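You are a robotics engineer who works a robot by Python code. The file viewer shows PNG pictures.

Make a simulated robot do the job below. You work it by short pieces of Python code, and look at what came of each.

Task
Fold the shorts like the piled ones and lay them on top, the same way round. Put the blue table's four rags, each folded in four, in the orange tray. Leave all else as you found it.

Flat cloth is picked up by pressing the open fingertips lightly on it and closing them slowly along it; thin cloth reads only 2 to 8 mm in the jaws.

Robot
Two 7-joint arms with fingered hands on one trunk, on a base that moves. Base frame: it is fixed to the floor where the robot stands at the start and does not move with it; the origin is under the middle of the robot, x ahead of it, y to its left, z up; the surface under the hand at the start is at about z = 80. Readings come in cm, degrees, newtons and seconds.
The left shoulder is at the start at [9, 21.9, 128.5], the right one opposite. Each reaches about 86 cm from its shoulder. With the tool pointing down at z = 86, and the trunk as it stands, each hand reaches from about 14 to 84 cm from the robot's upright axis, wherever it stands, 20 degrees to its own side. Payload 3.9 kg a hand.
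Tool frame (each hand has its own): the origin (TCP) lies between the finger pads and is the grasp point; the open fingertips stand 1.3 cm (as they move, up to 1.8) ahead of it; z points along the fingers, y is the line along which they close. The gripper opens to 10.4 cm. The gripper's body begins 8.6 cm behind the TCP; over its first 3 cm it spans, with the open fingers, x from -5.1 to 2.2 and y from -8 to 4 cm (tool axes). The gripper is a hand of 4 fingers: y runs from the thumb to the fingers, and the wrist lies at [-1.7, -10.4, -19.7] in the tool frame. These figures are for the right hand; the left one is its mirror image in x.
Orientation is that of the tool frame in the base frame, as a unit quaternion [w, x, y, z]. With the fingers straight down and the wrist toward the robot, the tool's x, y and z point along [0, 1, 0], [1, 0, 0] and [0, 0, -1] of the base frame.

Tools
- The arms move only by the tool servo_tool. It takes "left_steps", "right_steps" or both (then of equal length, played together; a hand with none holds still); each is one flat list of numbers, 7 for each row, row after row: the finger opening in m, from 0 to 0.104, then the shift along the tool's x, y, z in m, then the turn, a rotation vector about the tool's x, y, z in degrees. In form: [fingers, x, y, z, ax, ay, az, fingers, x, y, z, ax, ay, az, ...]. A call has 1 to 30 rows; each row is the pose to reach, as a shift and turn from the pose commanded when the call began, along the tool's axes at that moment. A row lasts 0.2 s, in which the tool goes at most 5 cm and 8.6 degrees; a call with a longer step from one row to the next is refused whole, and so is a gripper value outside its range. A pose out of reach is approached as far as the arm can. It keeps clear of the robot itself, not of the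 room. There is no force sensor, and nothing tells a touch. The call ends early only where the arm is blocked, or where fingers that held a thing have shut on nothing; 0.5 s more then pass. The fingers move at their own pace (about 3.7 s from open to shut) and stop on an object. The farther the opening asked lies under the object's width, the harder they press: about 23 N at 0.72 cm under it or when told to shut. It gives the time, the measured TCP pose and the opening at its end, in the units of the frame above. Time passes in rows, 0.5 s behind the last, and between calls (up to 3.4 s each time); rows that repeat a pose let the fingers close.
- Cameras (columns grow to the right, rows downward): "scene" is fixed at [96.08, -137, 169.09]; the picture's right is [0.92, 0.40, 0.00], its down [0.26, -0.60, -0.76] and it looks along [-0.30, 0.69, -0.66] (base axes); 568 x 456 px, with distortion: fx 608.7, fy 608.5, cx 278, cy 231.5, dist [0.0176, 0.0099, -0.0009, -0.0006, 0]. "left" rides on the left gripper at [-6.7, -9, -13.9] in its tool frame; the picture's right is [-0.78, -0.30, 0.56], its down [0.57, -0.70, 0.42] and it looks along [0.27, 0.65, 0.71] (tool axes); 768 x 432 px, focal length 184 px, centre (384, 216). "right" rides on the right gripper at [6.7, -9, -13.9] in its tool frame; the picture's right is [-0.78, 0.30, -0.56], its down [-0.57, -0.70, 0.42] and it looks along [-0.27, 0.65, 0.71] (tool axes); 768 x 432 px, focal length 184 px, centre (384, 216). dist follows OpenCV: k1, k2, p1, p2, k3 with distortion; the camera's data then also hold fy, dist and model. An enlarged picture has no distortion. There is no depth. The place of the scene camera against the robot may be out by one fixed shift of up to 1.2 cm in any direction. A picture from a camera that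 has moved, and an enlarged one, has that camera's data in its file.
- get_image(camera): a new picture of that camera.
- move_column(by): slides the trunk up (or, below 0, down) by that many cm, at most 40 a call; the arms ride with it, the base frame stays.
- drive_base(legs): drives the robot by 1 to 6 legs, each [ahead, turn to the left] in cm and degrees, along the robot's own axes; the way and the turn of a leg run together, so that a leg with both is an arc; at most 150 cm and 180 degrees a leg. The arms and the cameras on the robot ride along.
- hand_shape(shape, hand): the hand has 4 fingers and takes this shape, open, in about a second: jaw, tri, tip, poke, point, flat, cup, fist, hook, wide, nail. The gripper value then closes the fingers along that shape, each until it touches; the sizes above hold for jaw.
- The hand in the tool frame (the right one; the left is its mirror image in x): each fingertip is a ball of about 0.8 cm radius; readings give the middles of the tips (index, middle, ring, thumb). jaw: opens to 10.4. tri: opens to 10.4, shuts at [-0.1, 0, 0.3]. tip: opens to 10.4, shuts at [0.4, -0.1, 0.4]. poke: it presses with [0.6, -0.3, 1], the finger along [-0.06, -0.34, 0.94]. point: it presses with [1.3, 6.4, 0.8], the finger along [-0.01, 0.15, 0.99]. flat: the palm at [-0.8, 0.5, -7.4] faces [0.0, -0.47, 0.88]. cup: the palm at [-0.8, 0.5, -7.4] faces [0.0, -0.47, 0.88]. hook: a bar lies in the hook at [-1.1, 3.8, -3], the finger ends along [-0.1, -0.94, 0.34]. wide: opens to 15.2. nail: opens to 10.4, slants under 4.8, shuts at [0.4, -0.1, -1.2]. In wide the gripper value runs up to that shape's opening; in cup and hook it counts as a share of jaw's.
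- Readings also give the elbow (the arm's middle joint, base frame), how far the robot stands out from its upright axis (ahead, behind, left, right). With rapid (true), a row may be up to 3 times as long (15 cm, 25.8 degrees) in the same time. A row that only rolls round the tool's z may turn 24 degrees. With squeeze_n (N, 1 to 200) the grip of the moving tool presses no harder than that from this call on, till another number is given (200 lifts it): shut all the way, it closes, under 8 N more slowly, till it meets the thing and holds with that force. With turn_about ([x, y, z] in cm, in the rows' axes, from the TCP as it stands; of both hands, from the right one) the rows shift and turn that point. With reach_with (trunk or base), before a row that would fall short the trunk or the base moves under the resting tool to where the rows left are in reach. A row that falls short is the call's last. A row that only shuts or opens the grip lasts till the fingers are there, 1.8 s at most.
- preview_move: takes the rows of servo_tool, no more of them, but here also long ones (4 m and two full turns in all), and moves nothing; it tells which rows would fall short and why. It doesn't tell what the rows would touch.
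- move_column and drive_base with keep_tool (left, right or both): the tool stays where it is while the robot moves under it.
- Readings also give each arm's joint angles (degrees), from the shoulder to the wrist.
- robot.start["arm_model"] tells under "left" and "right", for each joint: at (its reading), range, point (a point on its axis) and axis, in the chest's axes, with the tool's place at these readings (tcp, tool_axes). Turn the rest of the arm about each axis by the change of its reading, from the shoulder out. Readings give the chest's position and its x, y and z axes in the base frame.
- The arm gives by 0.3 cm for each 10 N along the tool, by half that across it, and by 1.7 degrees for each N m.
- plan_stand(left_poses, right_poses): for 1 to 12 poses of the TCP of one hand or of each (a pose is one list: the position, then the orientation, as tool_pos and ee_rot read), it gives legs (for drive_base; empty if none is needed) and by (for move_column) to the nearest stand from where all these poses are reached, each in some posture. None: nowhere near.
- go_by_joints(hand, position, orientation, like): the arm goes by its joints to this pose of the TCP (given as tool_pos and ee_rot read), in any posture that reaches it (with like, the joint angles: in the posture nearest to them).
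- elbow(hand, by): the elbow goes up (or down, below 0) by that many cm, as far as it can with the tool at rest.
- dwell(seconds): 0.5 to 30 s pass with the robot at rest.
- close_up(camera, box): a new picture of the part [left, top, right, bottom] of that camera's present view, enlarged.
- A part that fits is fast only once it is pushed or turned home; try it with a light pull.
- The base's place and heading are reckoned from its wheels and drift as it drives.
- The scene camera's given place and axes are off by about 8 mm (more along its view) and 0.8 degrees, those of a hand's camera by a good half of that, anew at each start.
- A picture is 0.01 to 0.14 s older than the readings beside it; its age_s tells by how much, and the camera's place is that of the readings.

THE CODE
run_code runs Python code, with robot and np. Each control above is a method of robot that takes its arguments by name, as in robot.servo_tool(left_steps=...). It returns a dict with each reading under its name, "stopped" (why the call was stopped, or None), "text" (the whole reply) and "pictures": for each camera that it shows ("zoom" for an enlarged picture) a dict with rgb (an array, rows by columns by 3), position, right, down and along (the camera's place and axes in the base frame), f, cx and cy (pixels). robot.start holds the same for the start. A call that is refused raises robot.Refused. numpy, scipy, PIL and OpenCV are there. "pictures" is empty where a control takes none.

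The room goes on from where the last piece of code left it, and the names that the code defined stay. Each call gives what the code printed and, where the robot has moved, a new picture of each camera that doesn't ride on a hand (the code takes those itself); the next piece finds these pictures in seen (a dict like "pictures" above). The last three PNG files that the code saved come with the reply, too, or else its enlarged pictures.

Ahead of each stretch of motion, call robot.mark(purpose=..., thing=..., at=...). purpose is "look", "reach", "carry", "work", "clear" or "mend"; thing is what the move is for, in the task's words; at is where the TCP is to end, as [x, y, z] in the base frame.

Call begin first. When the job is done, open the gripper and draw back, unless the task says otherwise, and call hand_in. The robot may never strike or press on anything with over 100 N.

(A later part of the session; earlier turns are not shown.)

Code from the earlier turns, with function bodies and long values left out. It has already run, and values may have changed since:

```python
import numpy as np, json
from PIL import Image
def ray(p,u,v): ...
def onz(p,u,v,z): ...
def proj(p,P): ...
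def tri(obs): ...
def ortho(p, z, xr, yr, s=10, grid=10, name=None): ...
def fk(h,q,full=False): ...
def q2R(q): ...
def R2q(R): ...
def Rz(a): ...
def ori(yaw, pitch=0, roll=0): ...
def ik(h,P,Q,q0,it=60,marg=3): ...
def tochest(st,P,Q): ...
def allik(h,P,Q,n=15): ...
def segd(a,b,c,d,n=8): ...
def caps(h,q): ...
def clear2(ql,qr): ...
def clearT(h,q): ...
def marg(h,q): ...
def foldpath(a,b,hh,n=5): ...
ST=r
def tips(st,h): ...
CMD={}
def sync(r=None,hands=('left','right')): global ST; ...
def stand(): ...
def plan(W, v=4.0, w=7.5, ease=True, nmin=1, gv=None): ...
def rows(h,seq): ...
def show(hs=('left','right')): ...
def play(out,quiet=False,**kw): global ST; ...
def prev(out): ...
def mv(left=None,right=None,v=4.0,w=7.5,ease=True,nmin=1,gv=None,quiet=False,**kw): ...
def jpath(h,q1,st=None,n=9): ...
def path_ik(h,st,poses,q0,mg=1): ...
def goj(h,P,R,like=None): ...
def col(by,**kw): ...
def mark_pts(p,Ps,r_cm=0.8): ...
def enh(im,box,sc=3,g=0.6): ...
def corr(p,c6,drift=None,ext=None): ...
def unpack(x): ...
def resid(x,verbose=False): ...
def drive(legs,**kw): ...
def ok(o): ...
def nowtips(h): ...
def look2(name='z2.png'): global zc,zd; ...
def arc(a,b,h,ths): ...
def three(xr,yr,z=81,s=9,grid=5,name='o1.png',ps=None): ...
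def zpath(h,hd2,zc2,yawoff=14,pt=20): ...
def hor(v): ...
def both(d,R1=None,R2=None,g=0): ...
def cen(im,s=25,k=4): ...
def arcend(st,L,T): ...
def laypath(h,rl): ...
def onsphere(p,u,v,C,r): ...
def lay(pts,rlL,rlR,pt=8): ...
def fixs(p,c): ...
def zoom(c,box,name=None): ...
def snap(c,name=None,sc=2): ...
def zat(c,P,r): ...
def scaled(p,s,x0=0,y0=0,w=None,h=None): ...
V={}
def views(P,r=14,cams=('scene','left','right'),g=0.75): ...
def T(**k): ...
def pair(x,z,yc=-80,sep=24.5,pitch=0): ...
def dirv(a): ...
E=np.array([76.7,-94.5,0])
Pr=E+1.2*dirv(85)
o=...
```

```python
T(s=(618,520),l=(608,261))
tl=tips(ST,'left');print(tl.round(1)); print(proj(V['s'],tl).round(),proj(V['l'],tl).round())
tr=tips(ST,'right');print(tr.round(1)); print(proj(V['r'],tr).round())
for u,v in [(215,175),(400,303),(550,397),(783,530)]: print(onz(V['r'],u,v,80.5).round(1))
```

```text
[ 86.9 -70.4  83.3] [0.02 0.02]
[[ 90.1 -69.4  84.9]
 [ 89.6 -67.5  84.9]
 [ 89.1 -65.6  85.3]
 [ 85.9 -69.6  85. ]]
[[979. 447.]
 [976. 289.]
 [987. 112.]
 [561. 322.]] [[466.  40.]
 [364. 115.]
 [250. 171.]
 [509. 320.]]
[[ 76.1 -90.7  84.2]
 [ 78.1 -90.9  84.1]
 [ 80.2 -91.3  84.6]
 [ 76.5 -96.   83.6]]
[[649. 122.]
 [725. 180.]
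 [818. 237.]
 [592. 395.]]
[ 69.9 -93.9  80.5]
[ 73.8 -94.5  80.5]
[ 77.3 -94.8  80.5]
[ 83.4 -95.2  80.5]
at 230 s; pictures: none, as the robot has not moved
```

```python
Pl=np.array([87.9,-69.2,82.5]); Pr0=Pr+[0,0,81.3]
mv(left=[(Pl,None,None)],right=[(Pr0,None,None)],v=1.0)
mv(left=[(Pl-0.9*dirv(15),None,0),(None,None,0)],right=[(Pr0+1.6*dirv(85),None,0),(None,None,0)],v=0.25,gv=0.4,ease=False)
views((86,-69,82.5),r=6,cams=('scene','left'))
views((77,-92,81),r=8,cams=('right',))
```

```text
left [87.72, -69.3, 82.64] err [-0.18 -0.1   0.14] rot 0.3 gap 2.56 q [49, 14, -56, 68, 16, -66, 62] tipz [82.25 82.24 82.64 82.36]
right [76.74, -93.36, 81.76] err [-0.06 -0.06  0.46] rot 0.3 gap 3.68 q [6, 36, -8, 107, 70, -76, -50] tipz [81.66 81.64 82.07 81.35]
left [86.92, -69.44, 82.61] err [-0.11 -0.01  0.11] rot 0.2 gap 0.4 q [48, 15, -56, 71, 15, -67, 62] tipz [82.32 82.23 82.67 82.73]
right [76.85, -91.77, 81.54] err [-0.09 -0.06  0.24] rot 0.3 gap 0.52 q [7, 34, -10, 107, 69, -75, -49] tipz [81.25 81.38 81.62 81.45]
at 234 s; pictures: scene, vs.png, vl.png, vr.png
```

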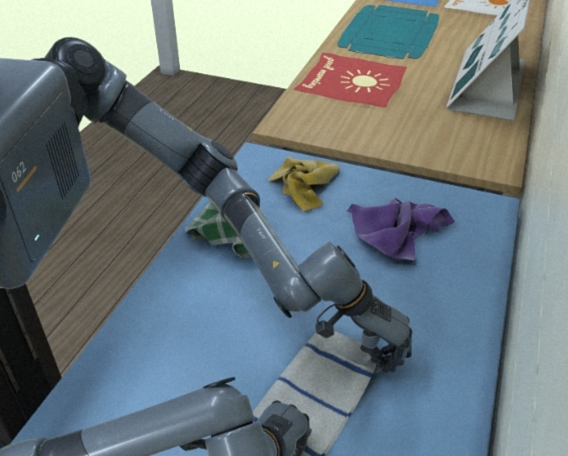

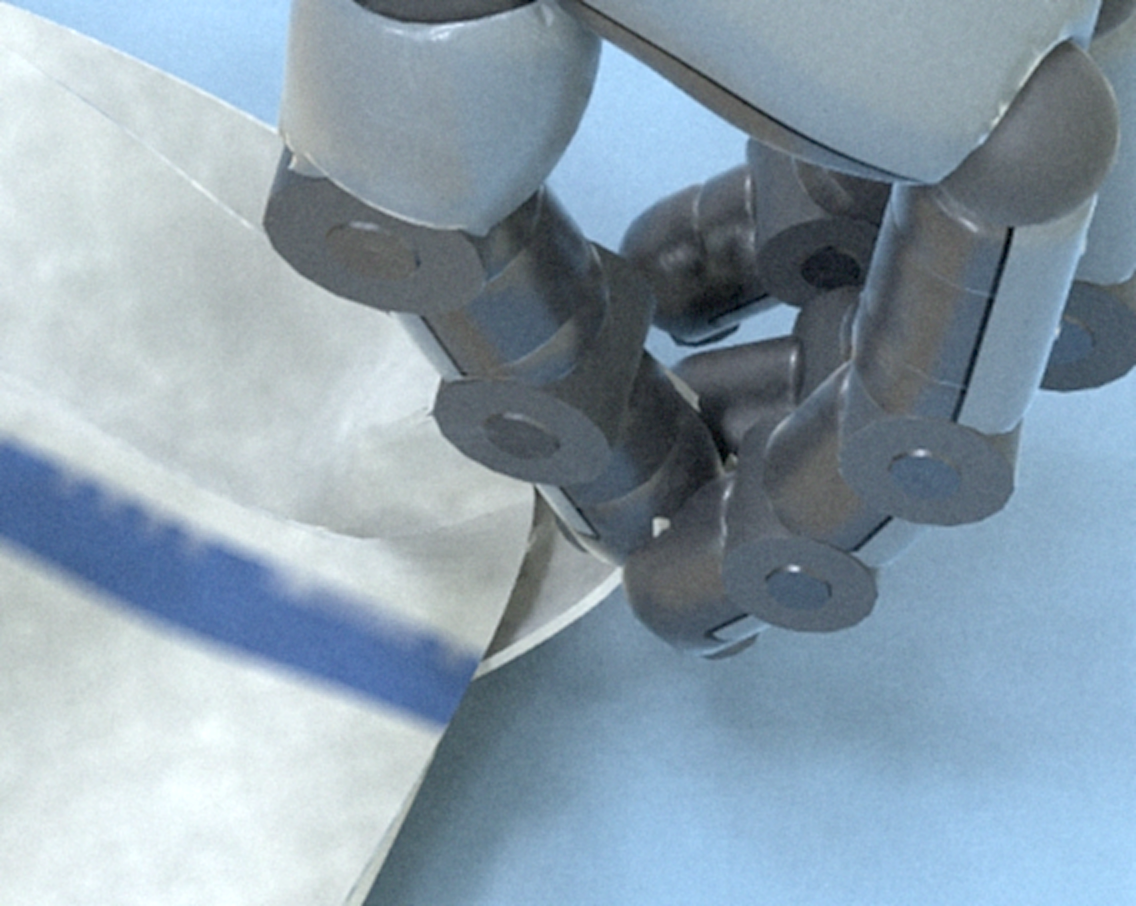

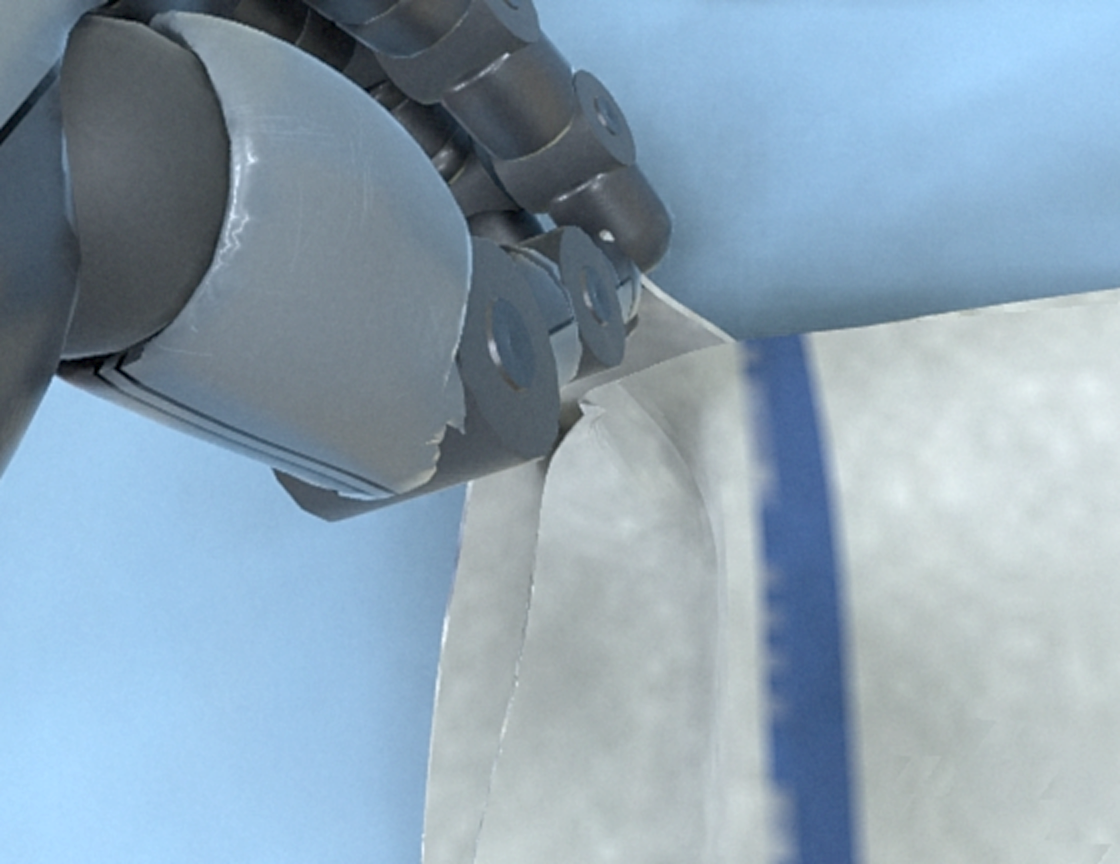

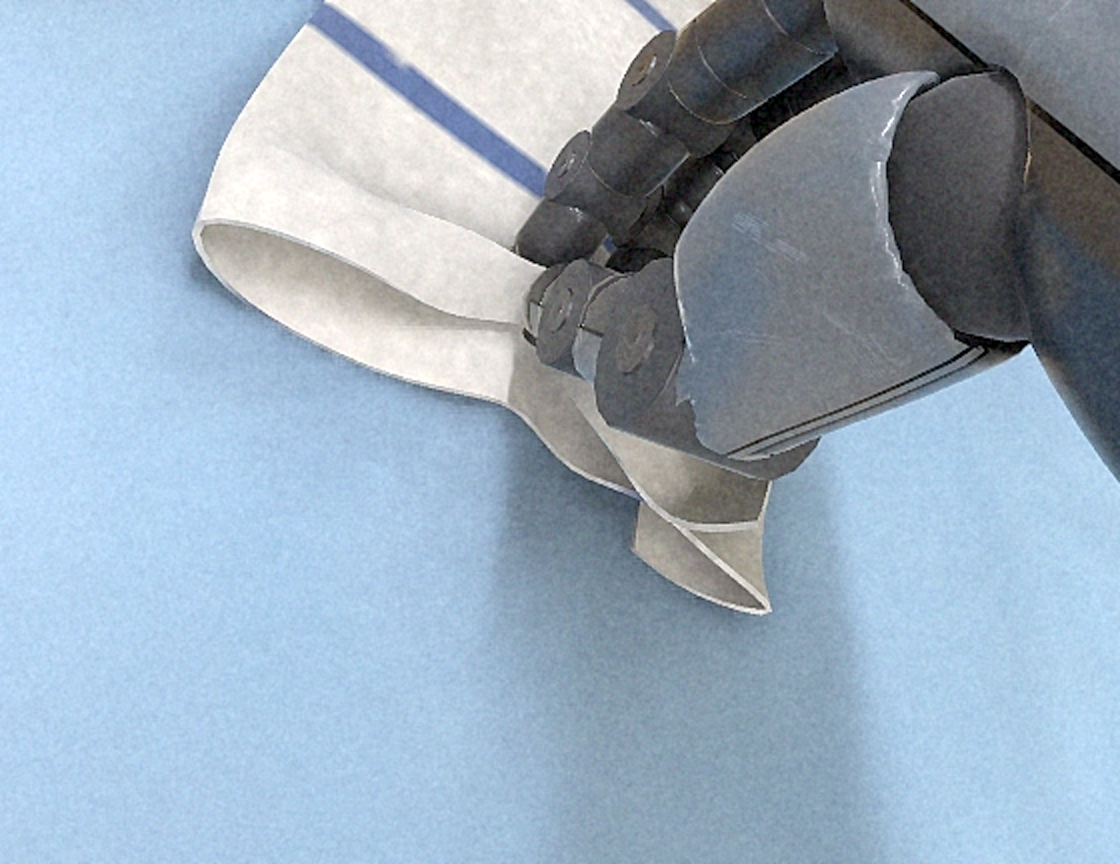

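```python
views((82,-94.5,81),r=4,cams=('right',))
for u,v in [(0,0)]: pass
views((84,-78,81),r=10,cams=('scene','left'))
```

```text
at 234 s; pictures: vr.png, vs.png, vl.png
```

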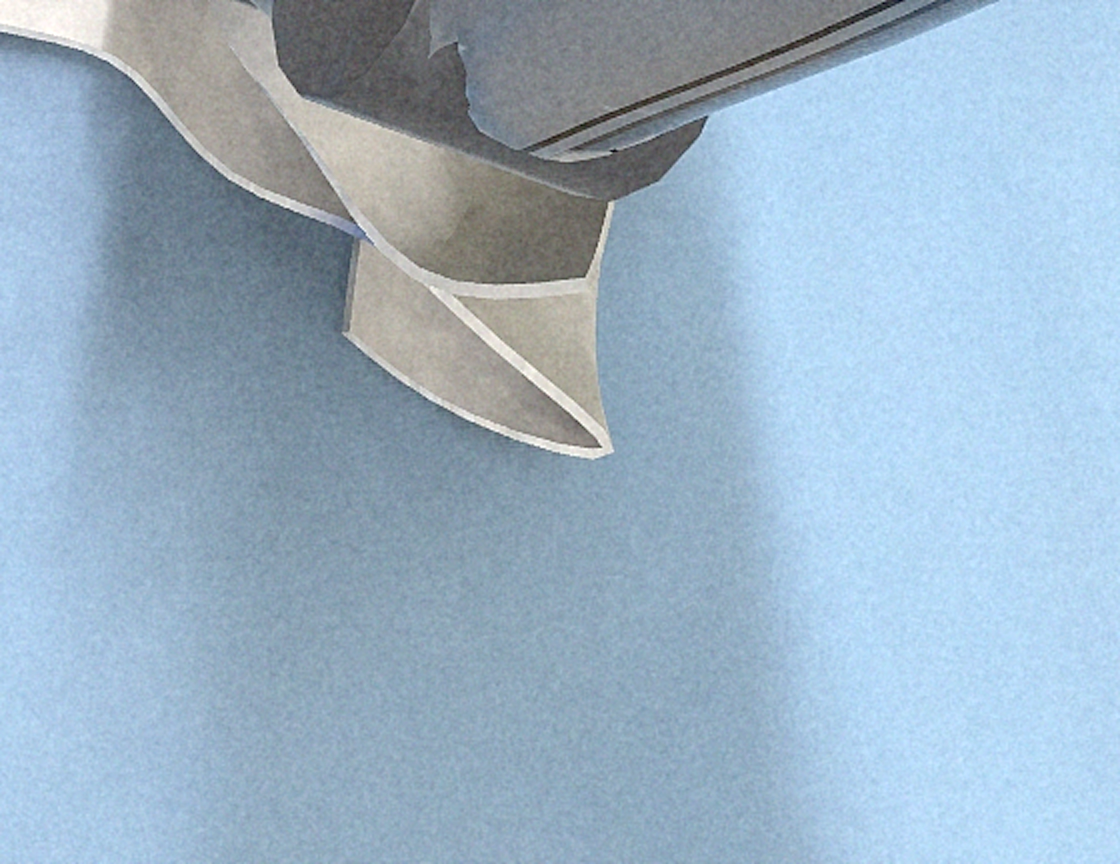

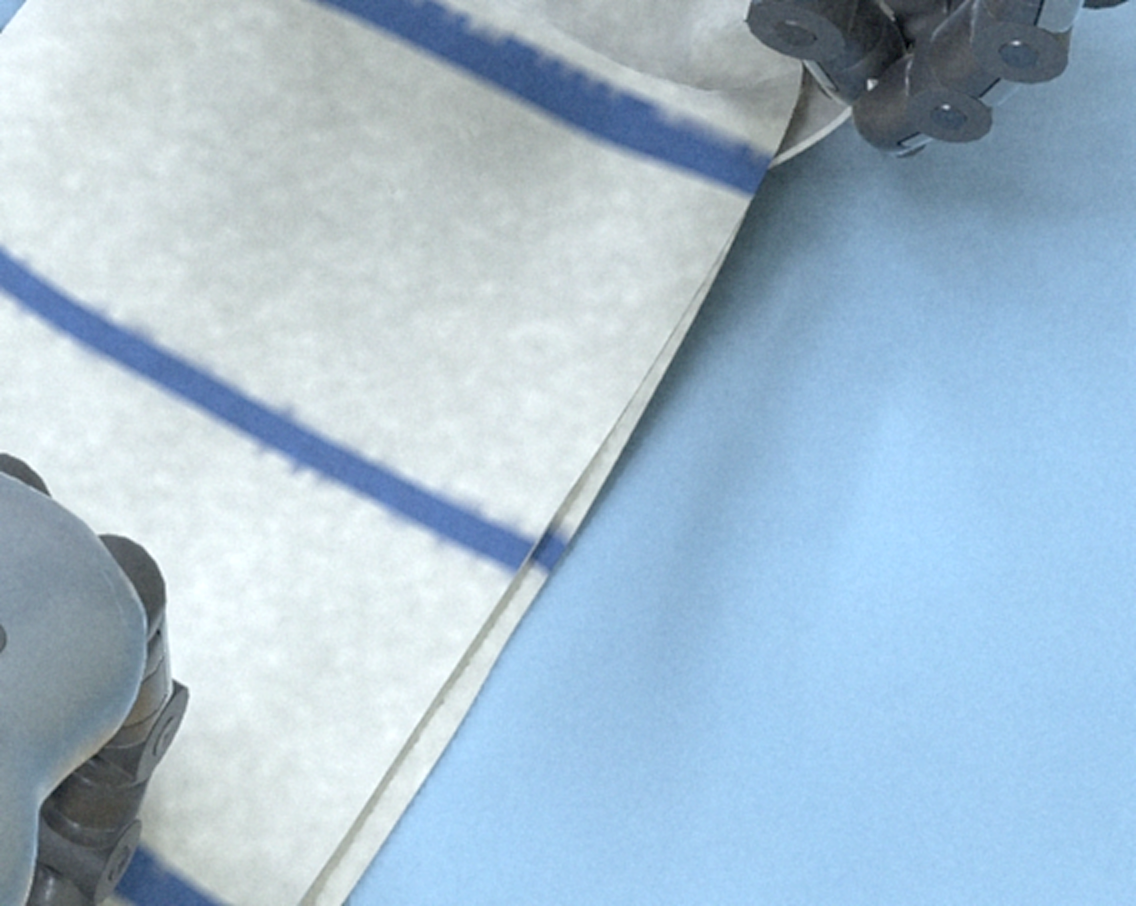

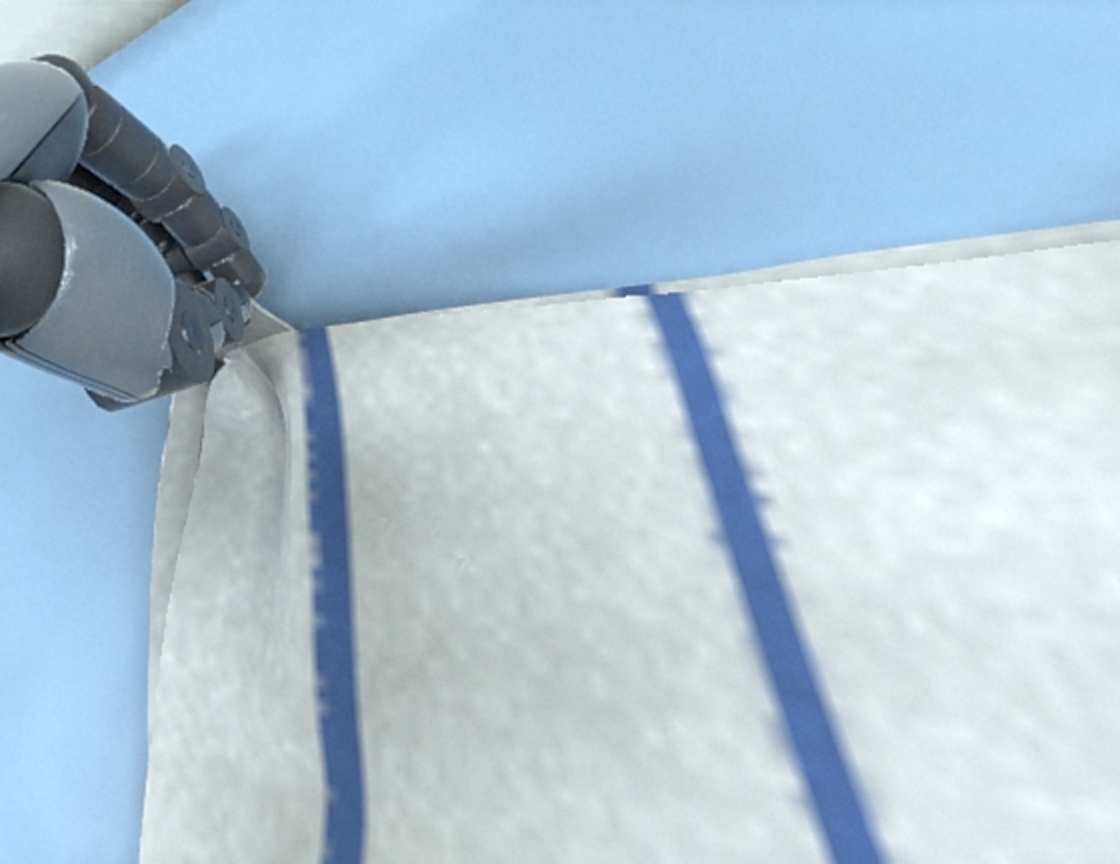

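```python
robot.mark(purpose='mend',thing='white rag: tucked far edge',at=[90,-65.5,85.5])
mv(left=[((88.8,-67.2,84.2),ori(8,0),None),((90,-65.5,85.5),ori(0,0),None)],v=1.2)
views((83,-80,81),r=17)
```

```text
left [89.89, -65.66, 85.64] err [-0.11 -0.16  0.14] rot 0.3 gap 0.4 q [52, 20, -53, 69, 30, -58, 40] tipz [85.35 85.26 85.7  85.76]
at 236 s; pictures: scene, vs.png, vl.png, vr.png
```

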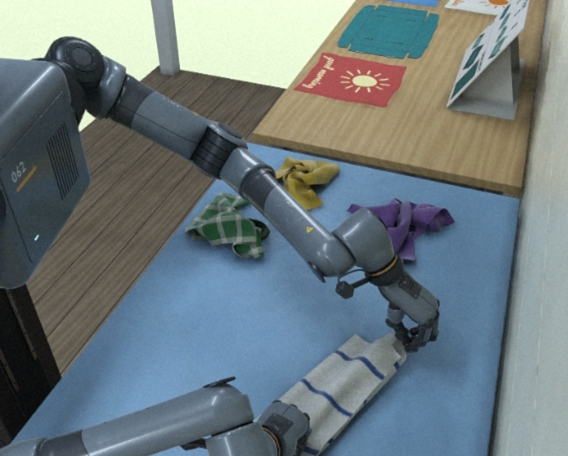

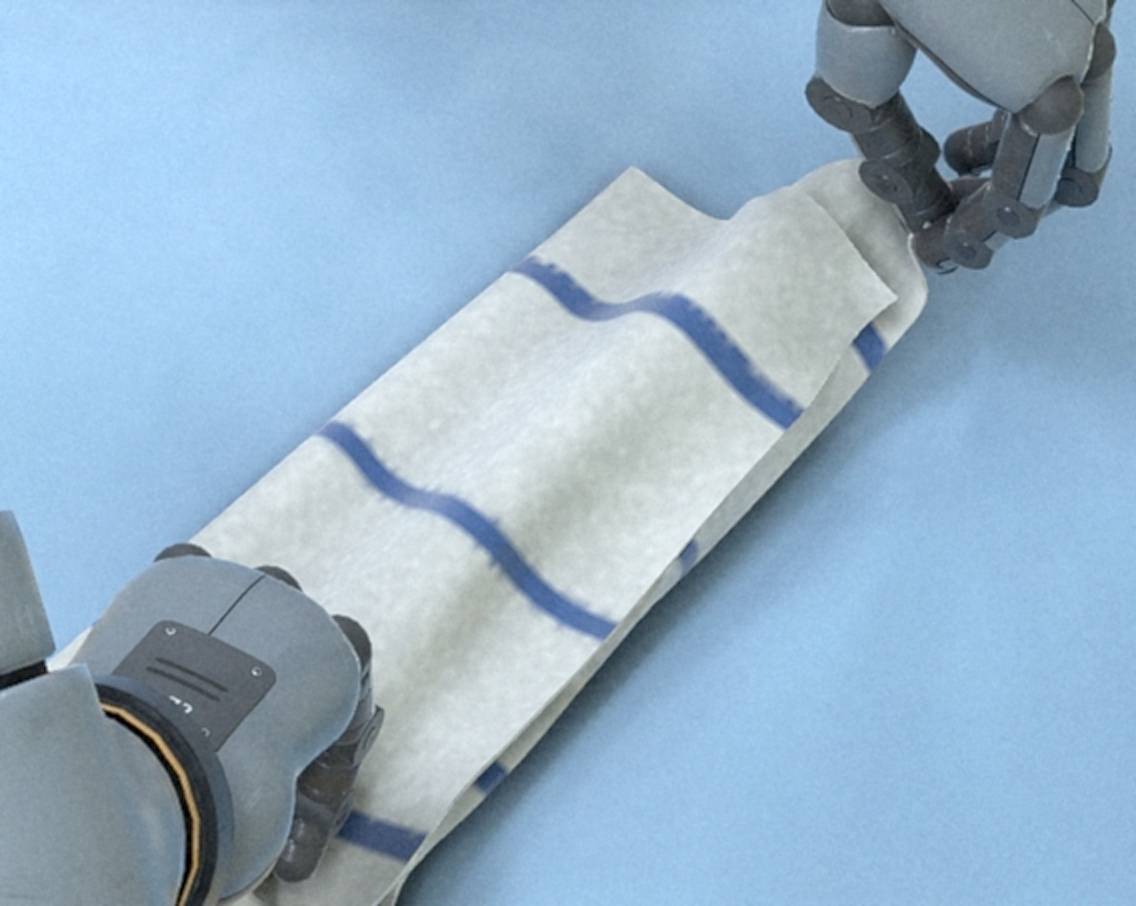

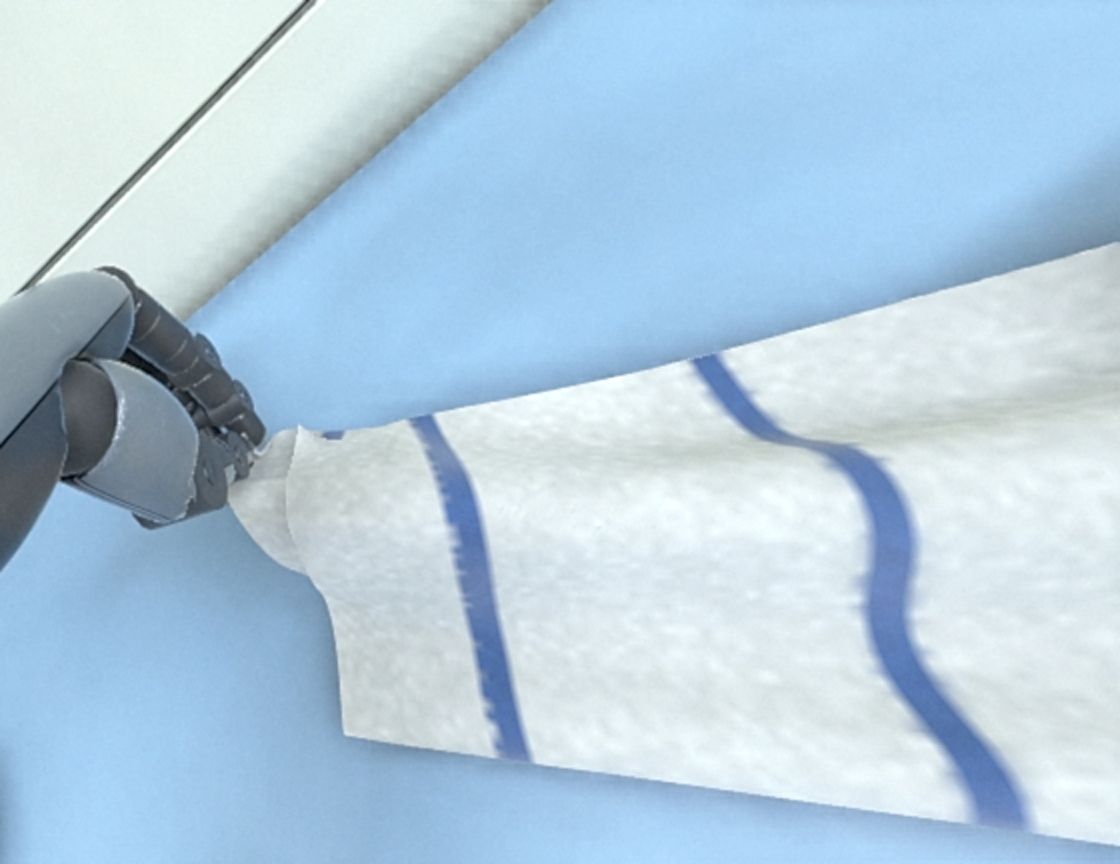

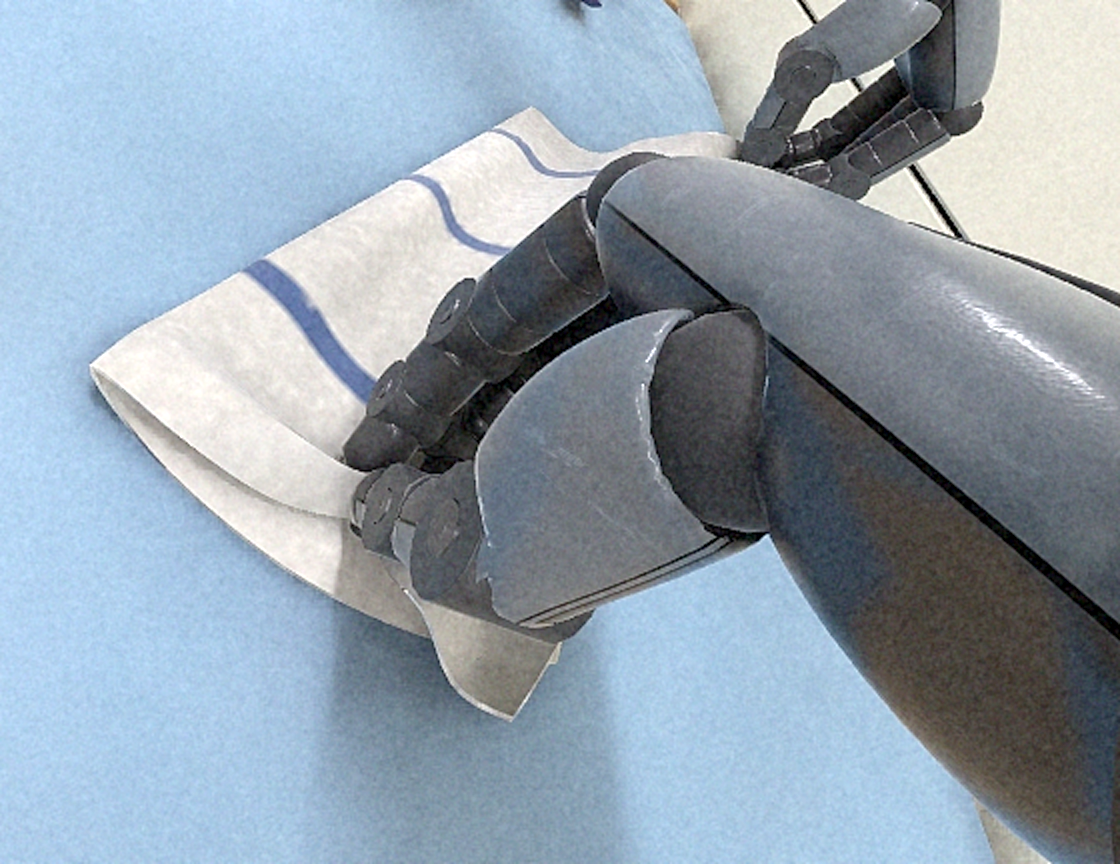

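```python
robot.mark(purpose='mend',thing='white rag: open the tucked edge',at=[85,-66,106])
P=CMD['right'][0]
o=plan({'right':[(P+[0,0,0.6],None,2.2),(P+[0,-2,5],ori(75,3),3.5),((76,-98,92),ori(55,0),3.5)],
        'left':[((89.9,-65.8,86.5),None,None),((88.5,-67,94),None,None),((85,-66,106),None,None)]},v=3,gv=0.7)
if ok(o):
    play(o)
    views((83,-76,90),r=20)
```

```text
right [75.92, -98.04, 92.07] err [-0.08 -0.04  0.07] rot 0.1 gap 3.44 q [-1, 38, 1, 128, 53, -83, -12] tipz [91.68 91.68 92.09 91.78]
left [84.9, -66.0, 106.1] err [-0.1  0.   0.1] rot 0.3 gap 0.4 q [60, 30, -42, 96, 41, -86, 42] tipz [105.81 105.72 106.15 106.22]
at 240 s; pictures: scene, vs.png, vl.png, vr.png
```

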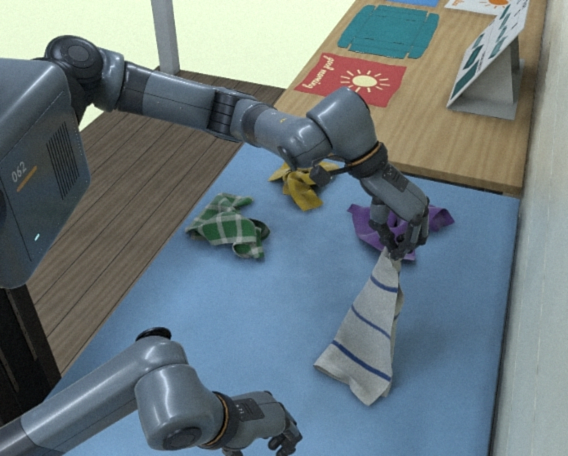

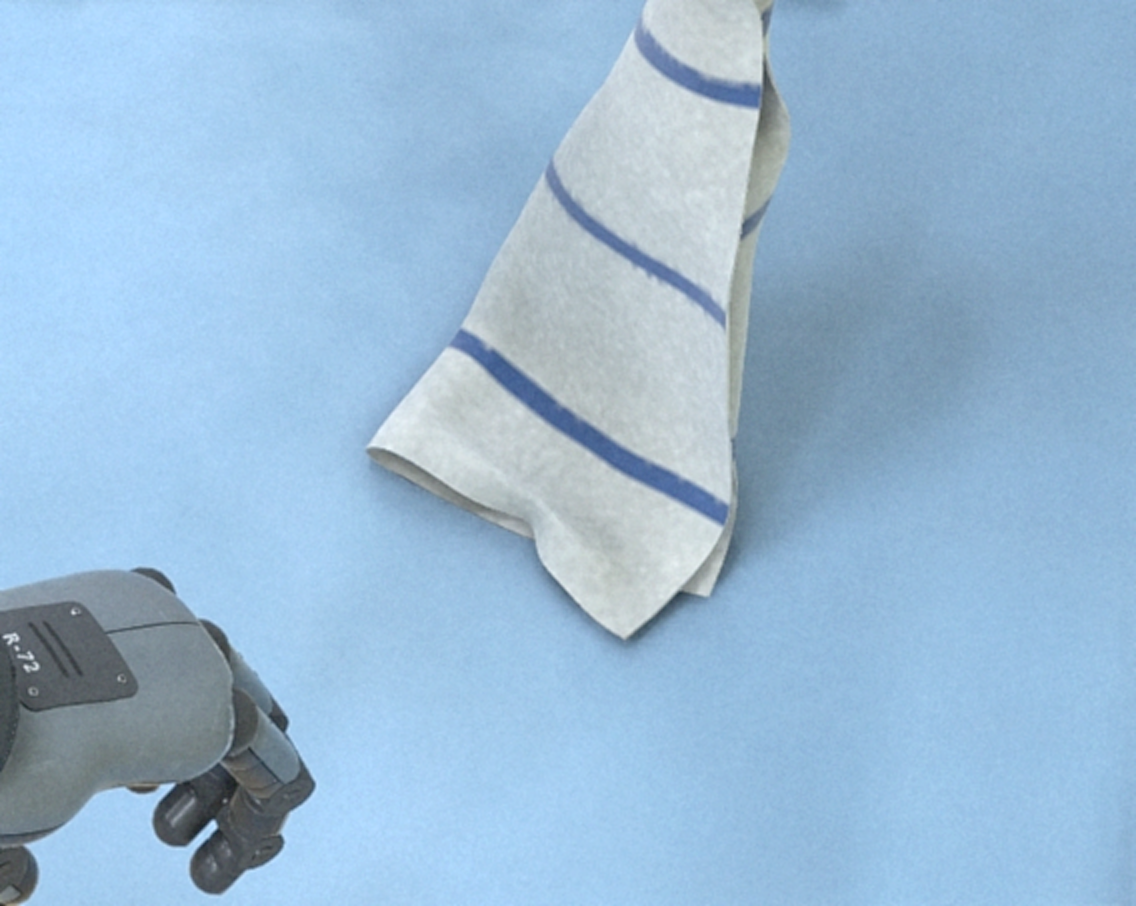

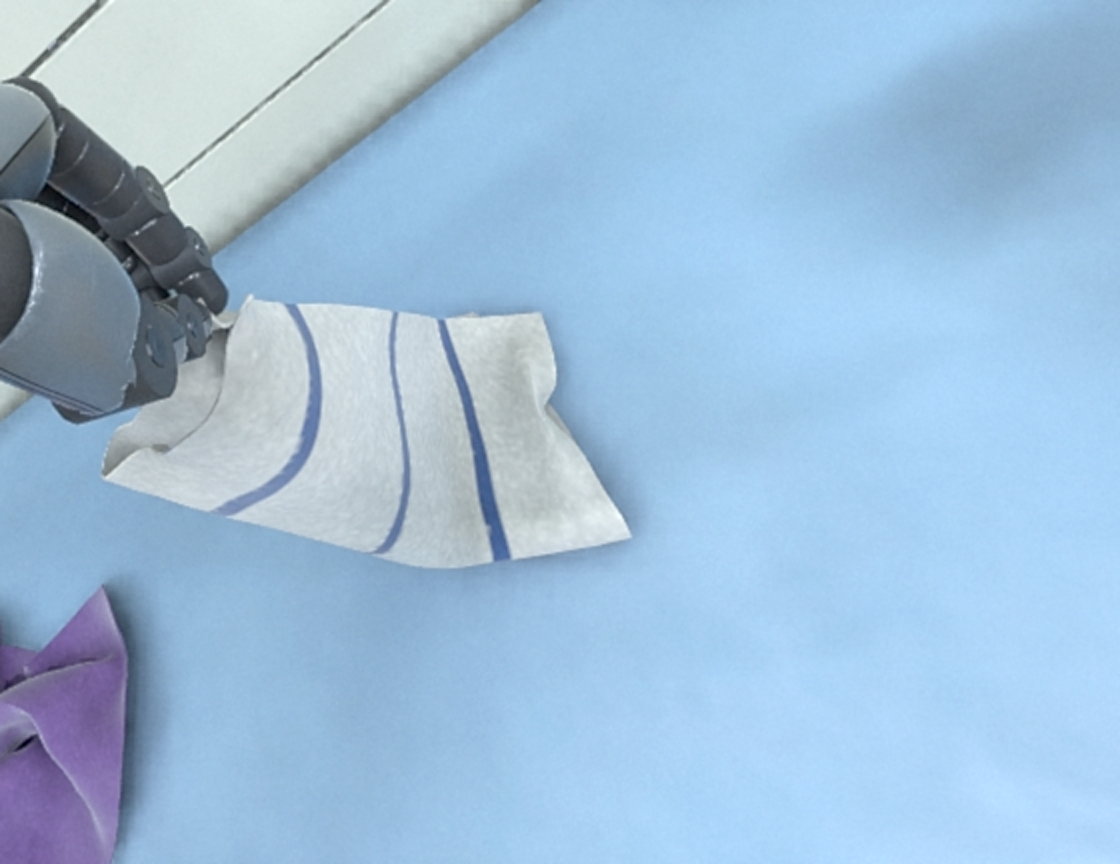

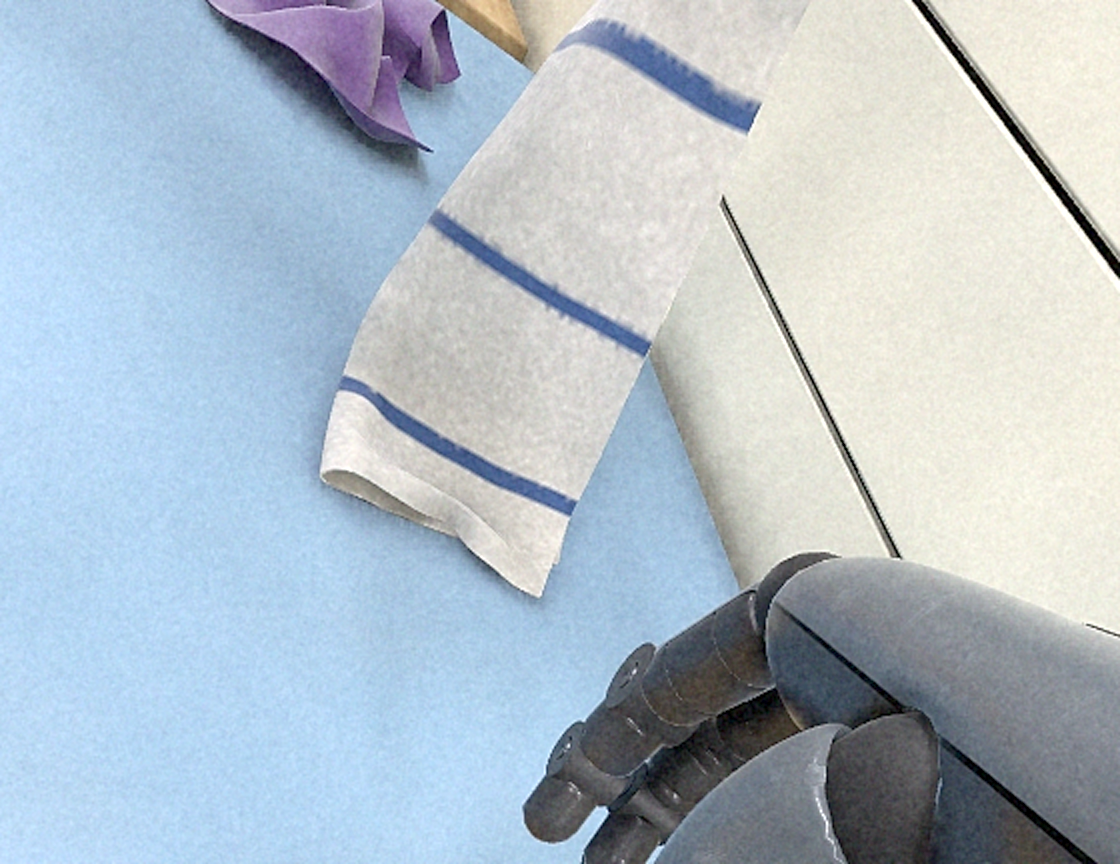

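```python
K3=T(s=(625,638),l=(541,314),r=(541,597))
Kf=T(s=(368,449),l=(631,537),r=(322,471))
print(onz(V['s'],710,596,80.4))
views((85,-77,82),r=6,cams=('scene','right'))
z=zat('scene',(86,-68,98),9); Image.fromarray(z['rgb']).resize((1136,912)).save('z.png')
```

```text
[ 87.3 -77.5  81. ] [0.26 0.34 0.51]
[ 75.9 -73.6  81.1] [0.27 0.2  0.44]
[ 89.2948106  -74.11394955  80.4       ]
at 240 s; pictures: vs.png, vr.png, z.png
```

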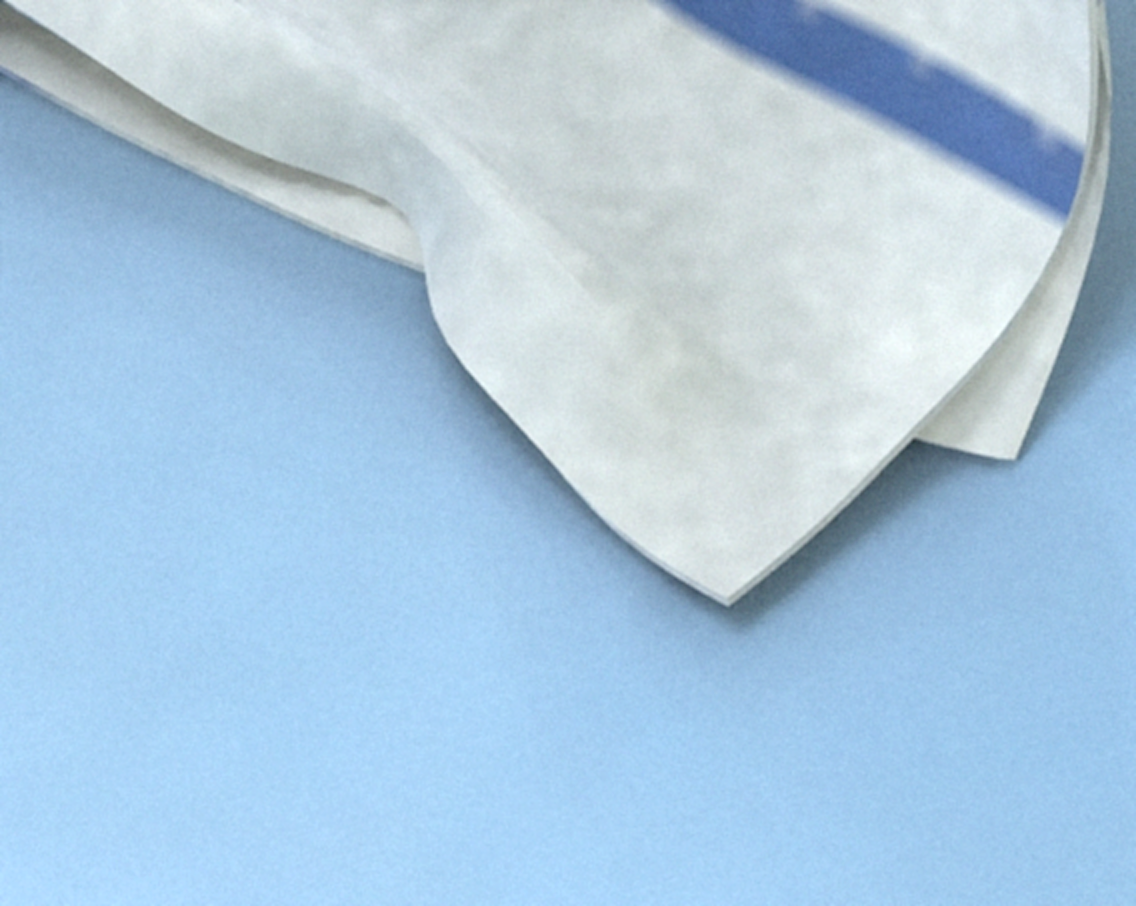

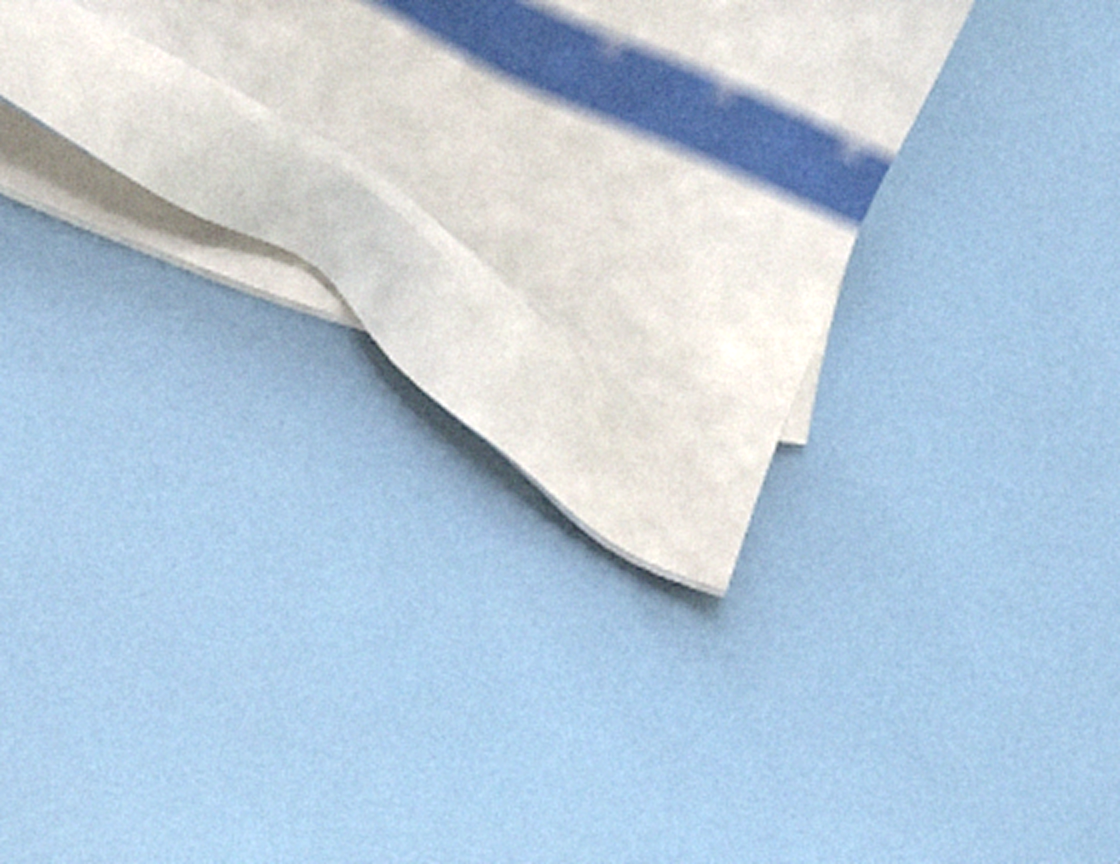

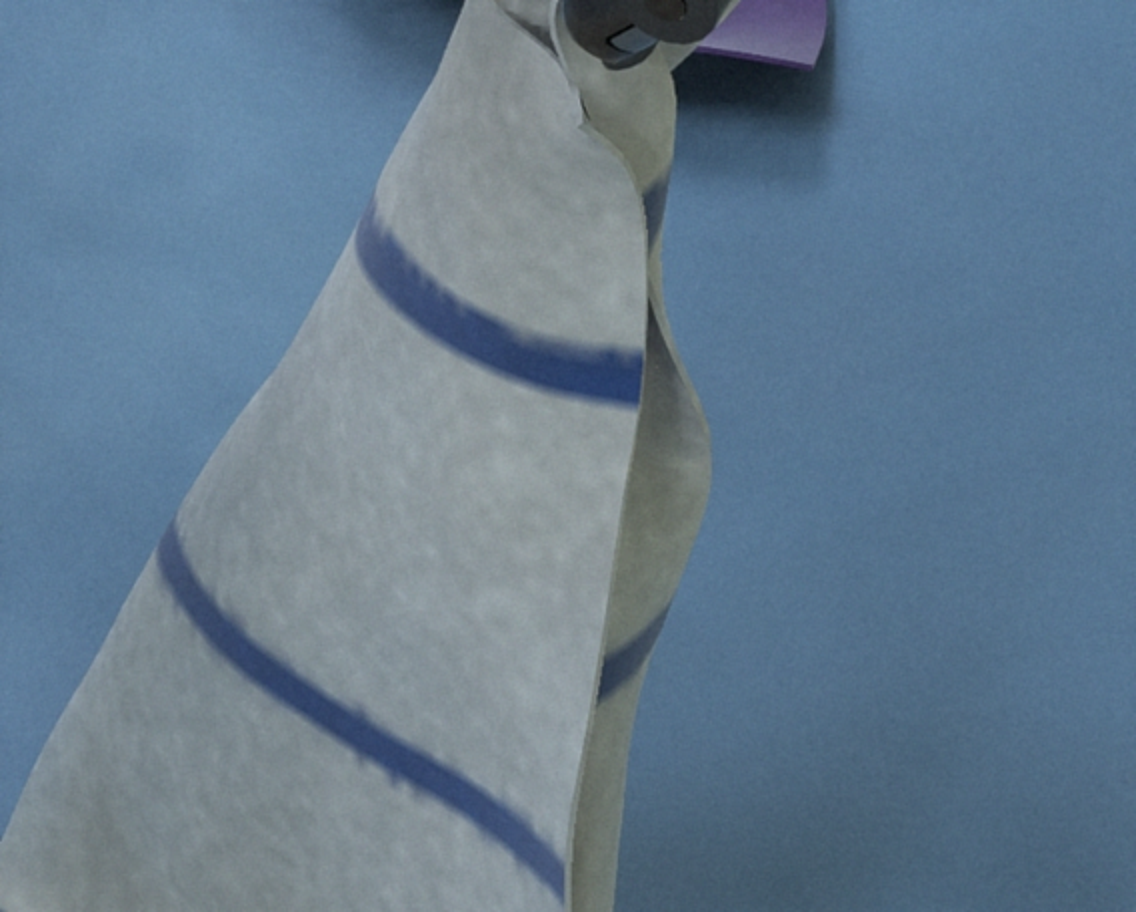

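```python
o=plan({'left':[((85,-69,116),ori(-15,8),None)]},v=3)
if ok(o):
    play(o)
    views((84,-71,97),r=24)
```

```text
left [84.85, -69.1, 116.04] err [-0.15 -0.1   0.04] rot 0.3 gap 0.36 q [66, 31, -35, 98, 49, -84, 30] tipz [115.87 115.78 116.18 116.16]
at 243 s; pictures: scene, vs.png, vl.png, vr.png
```

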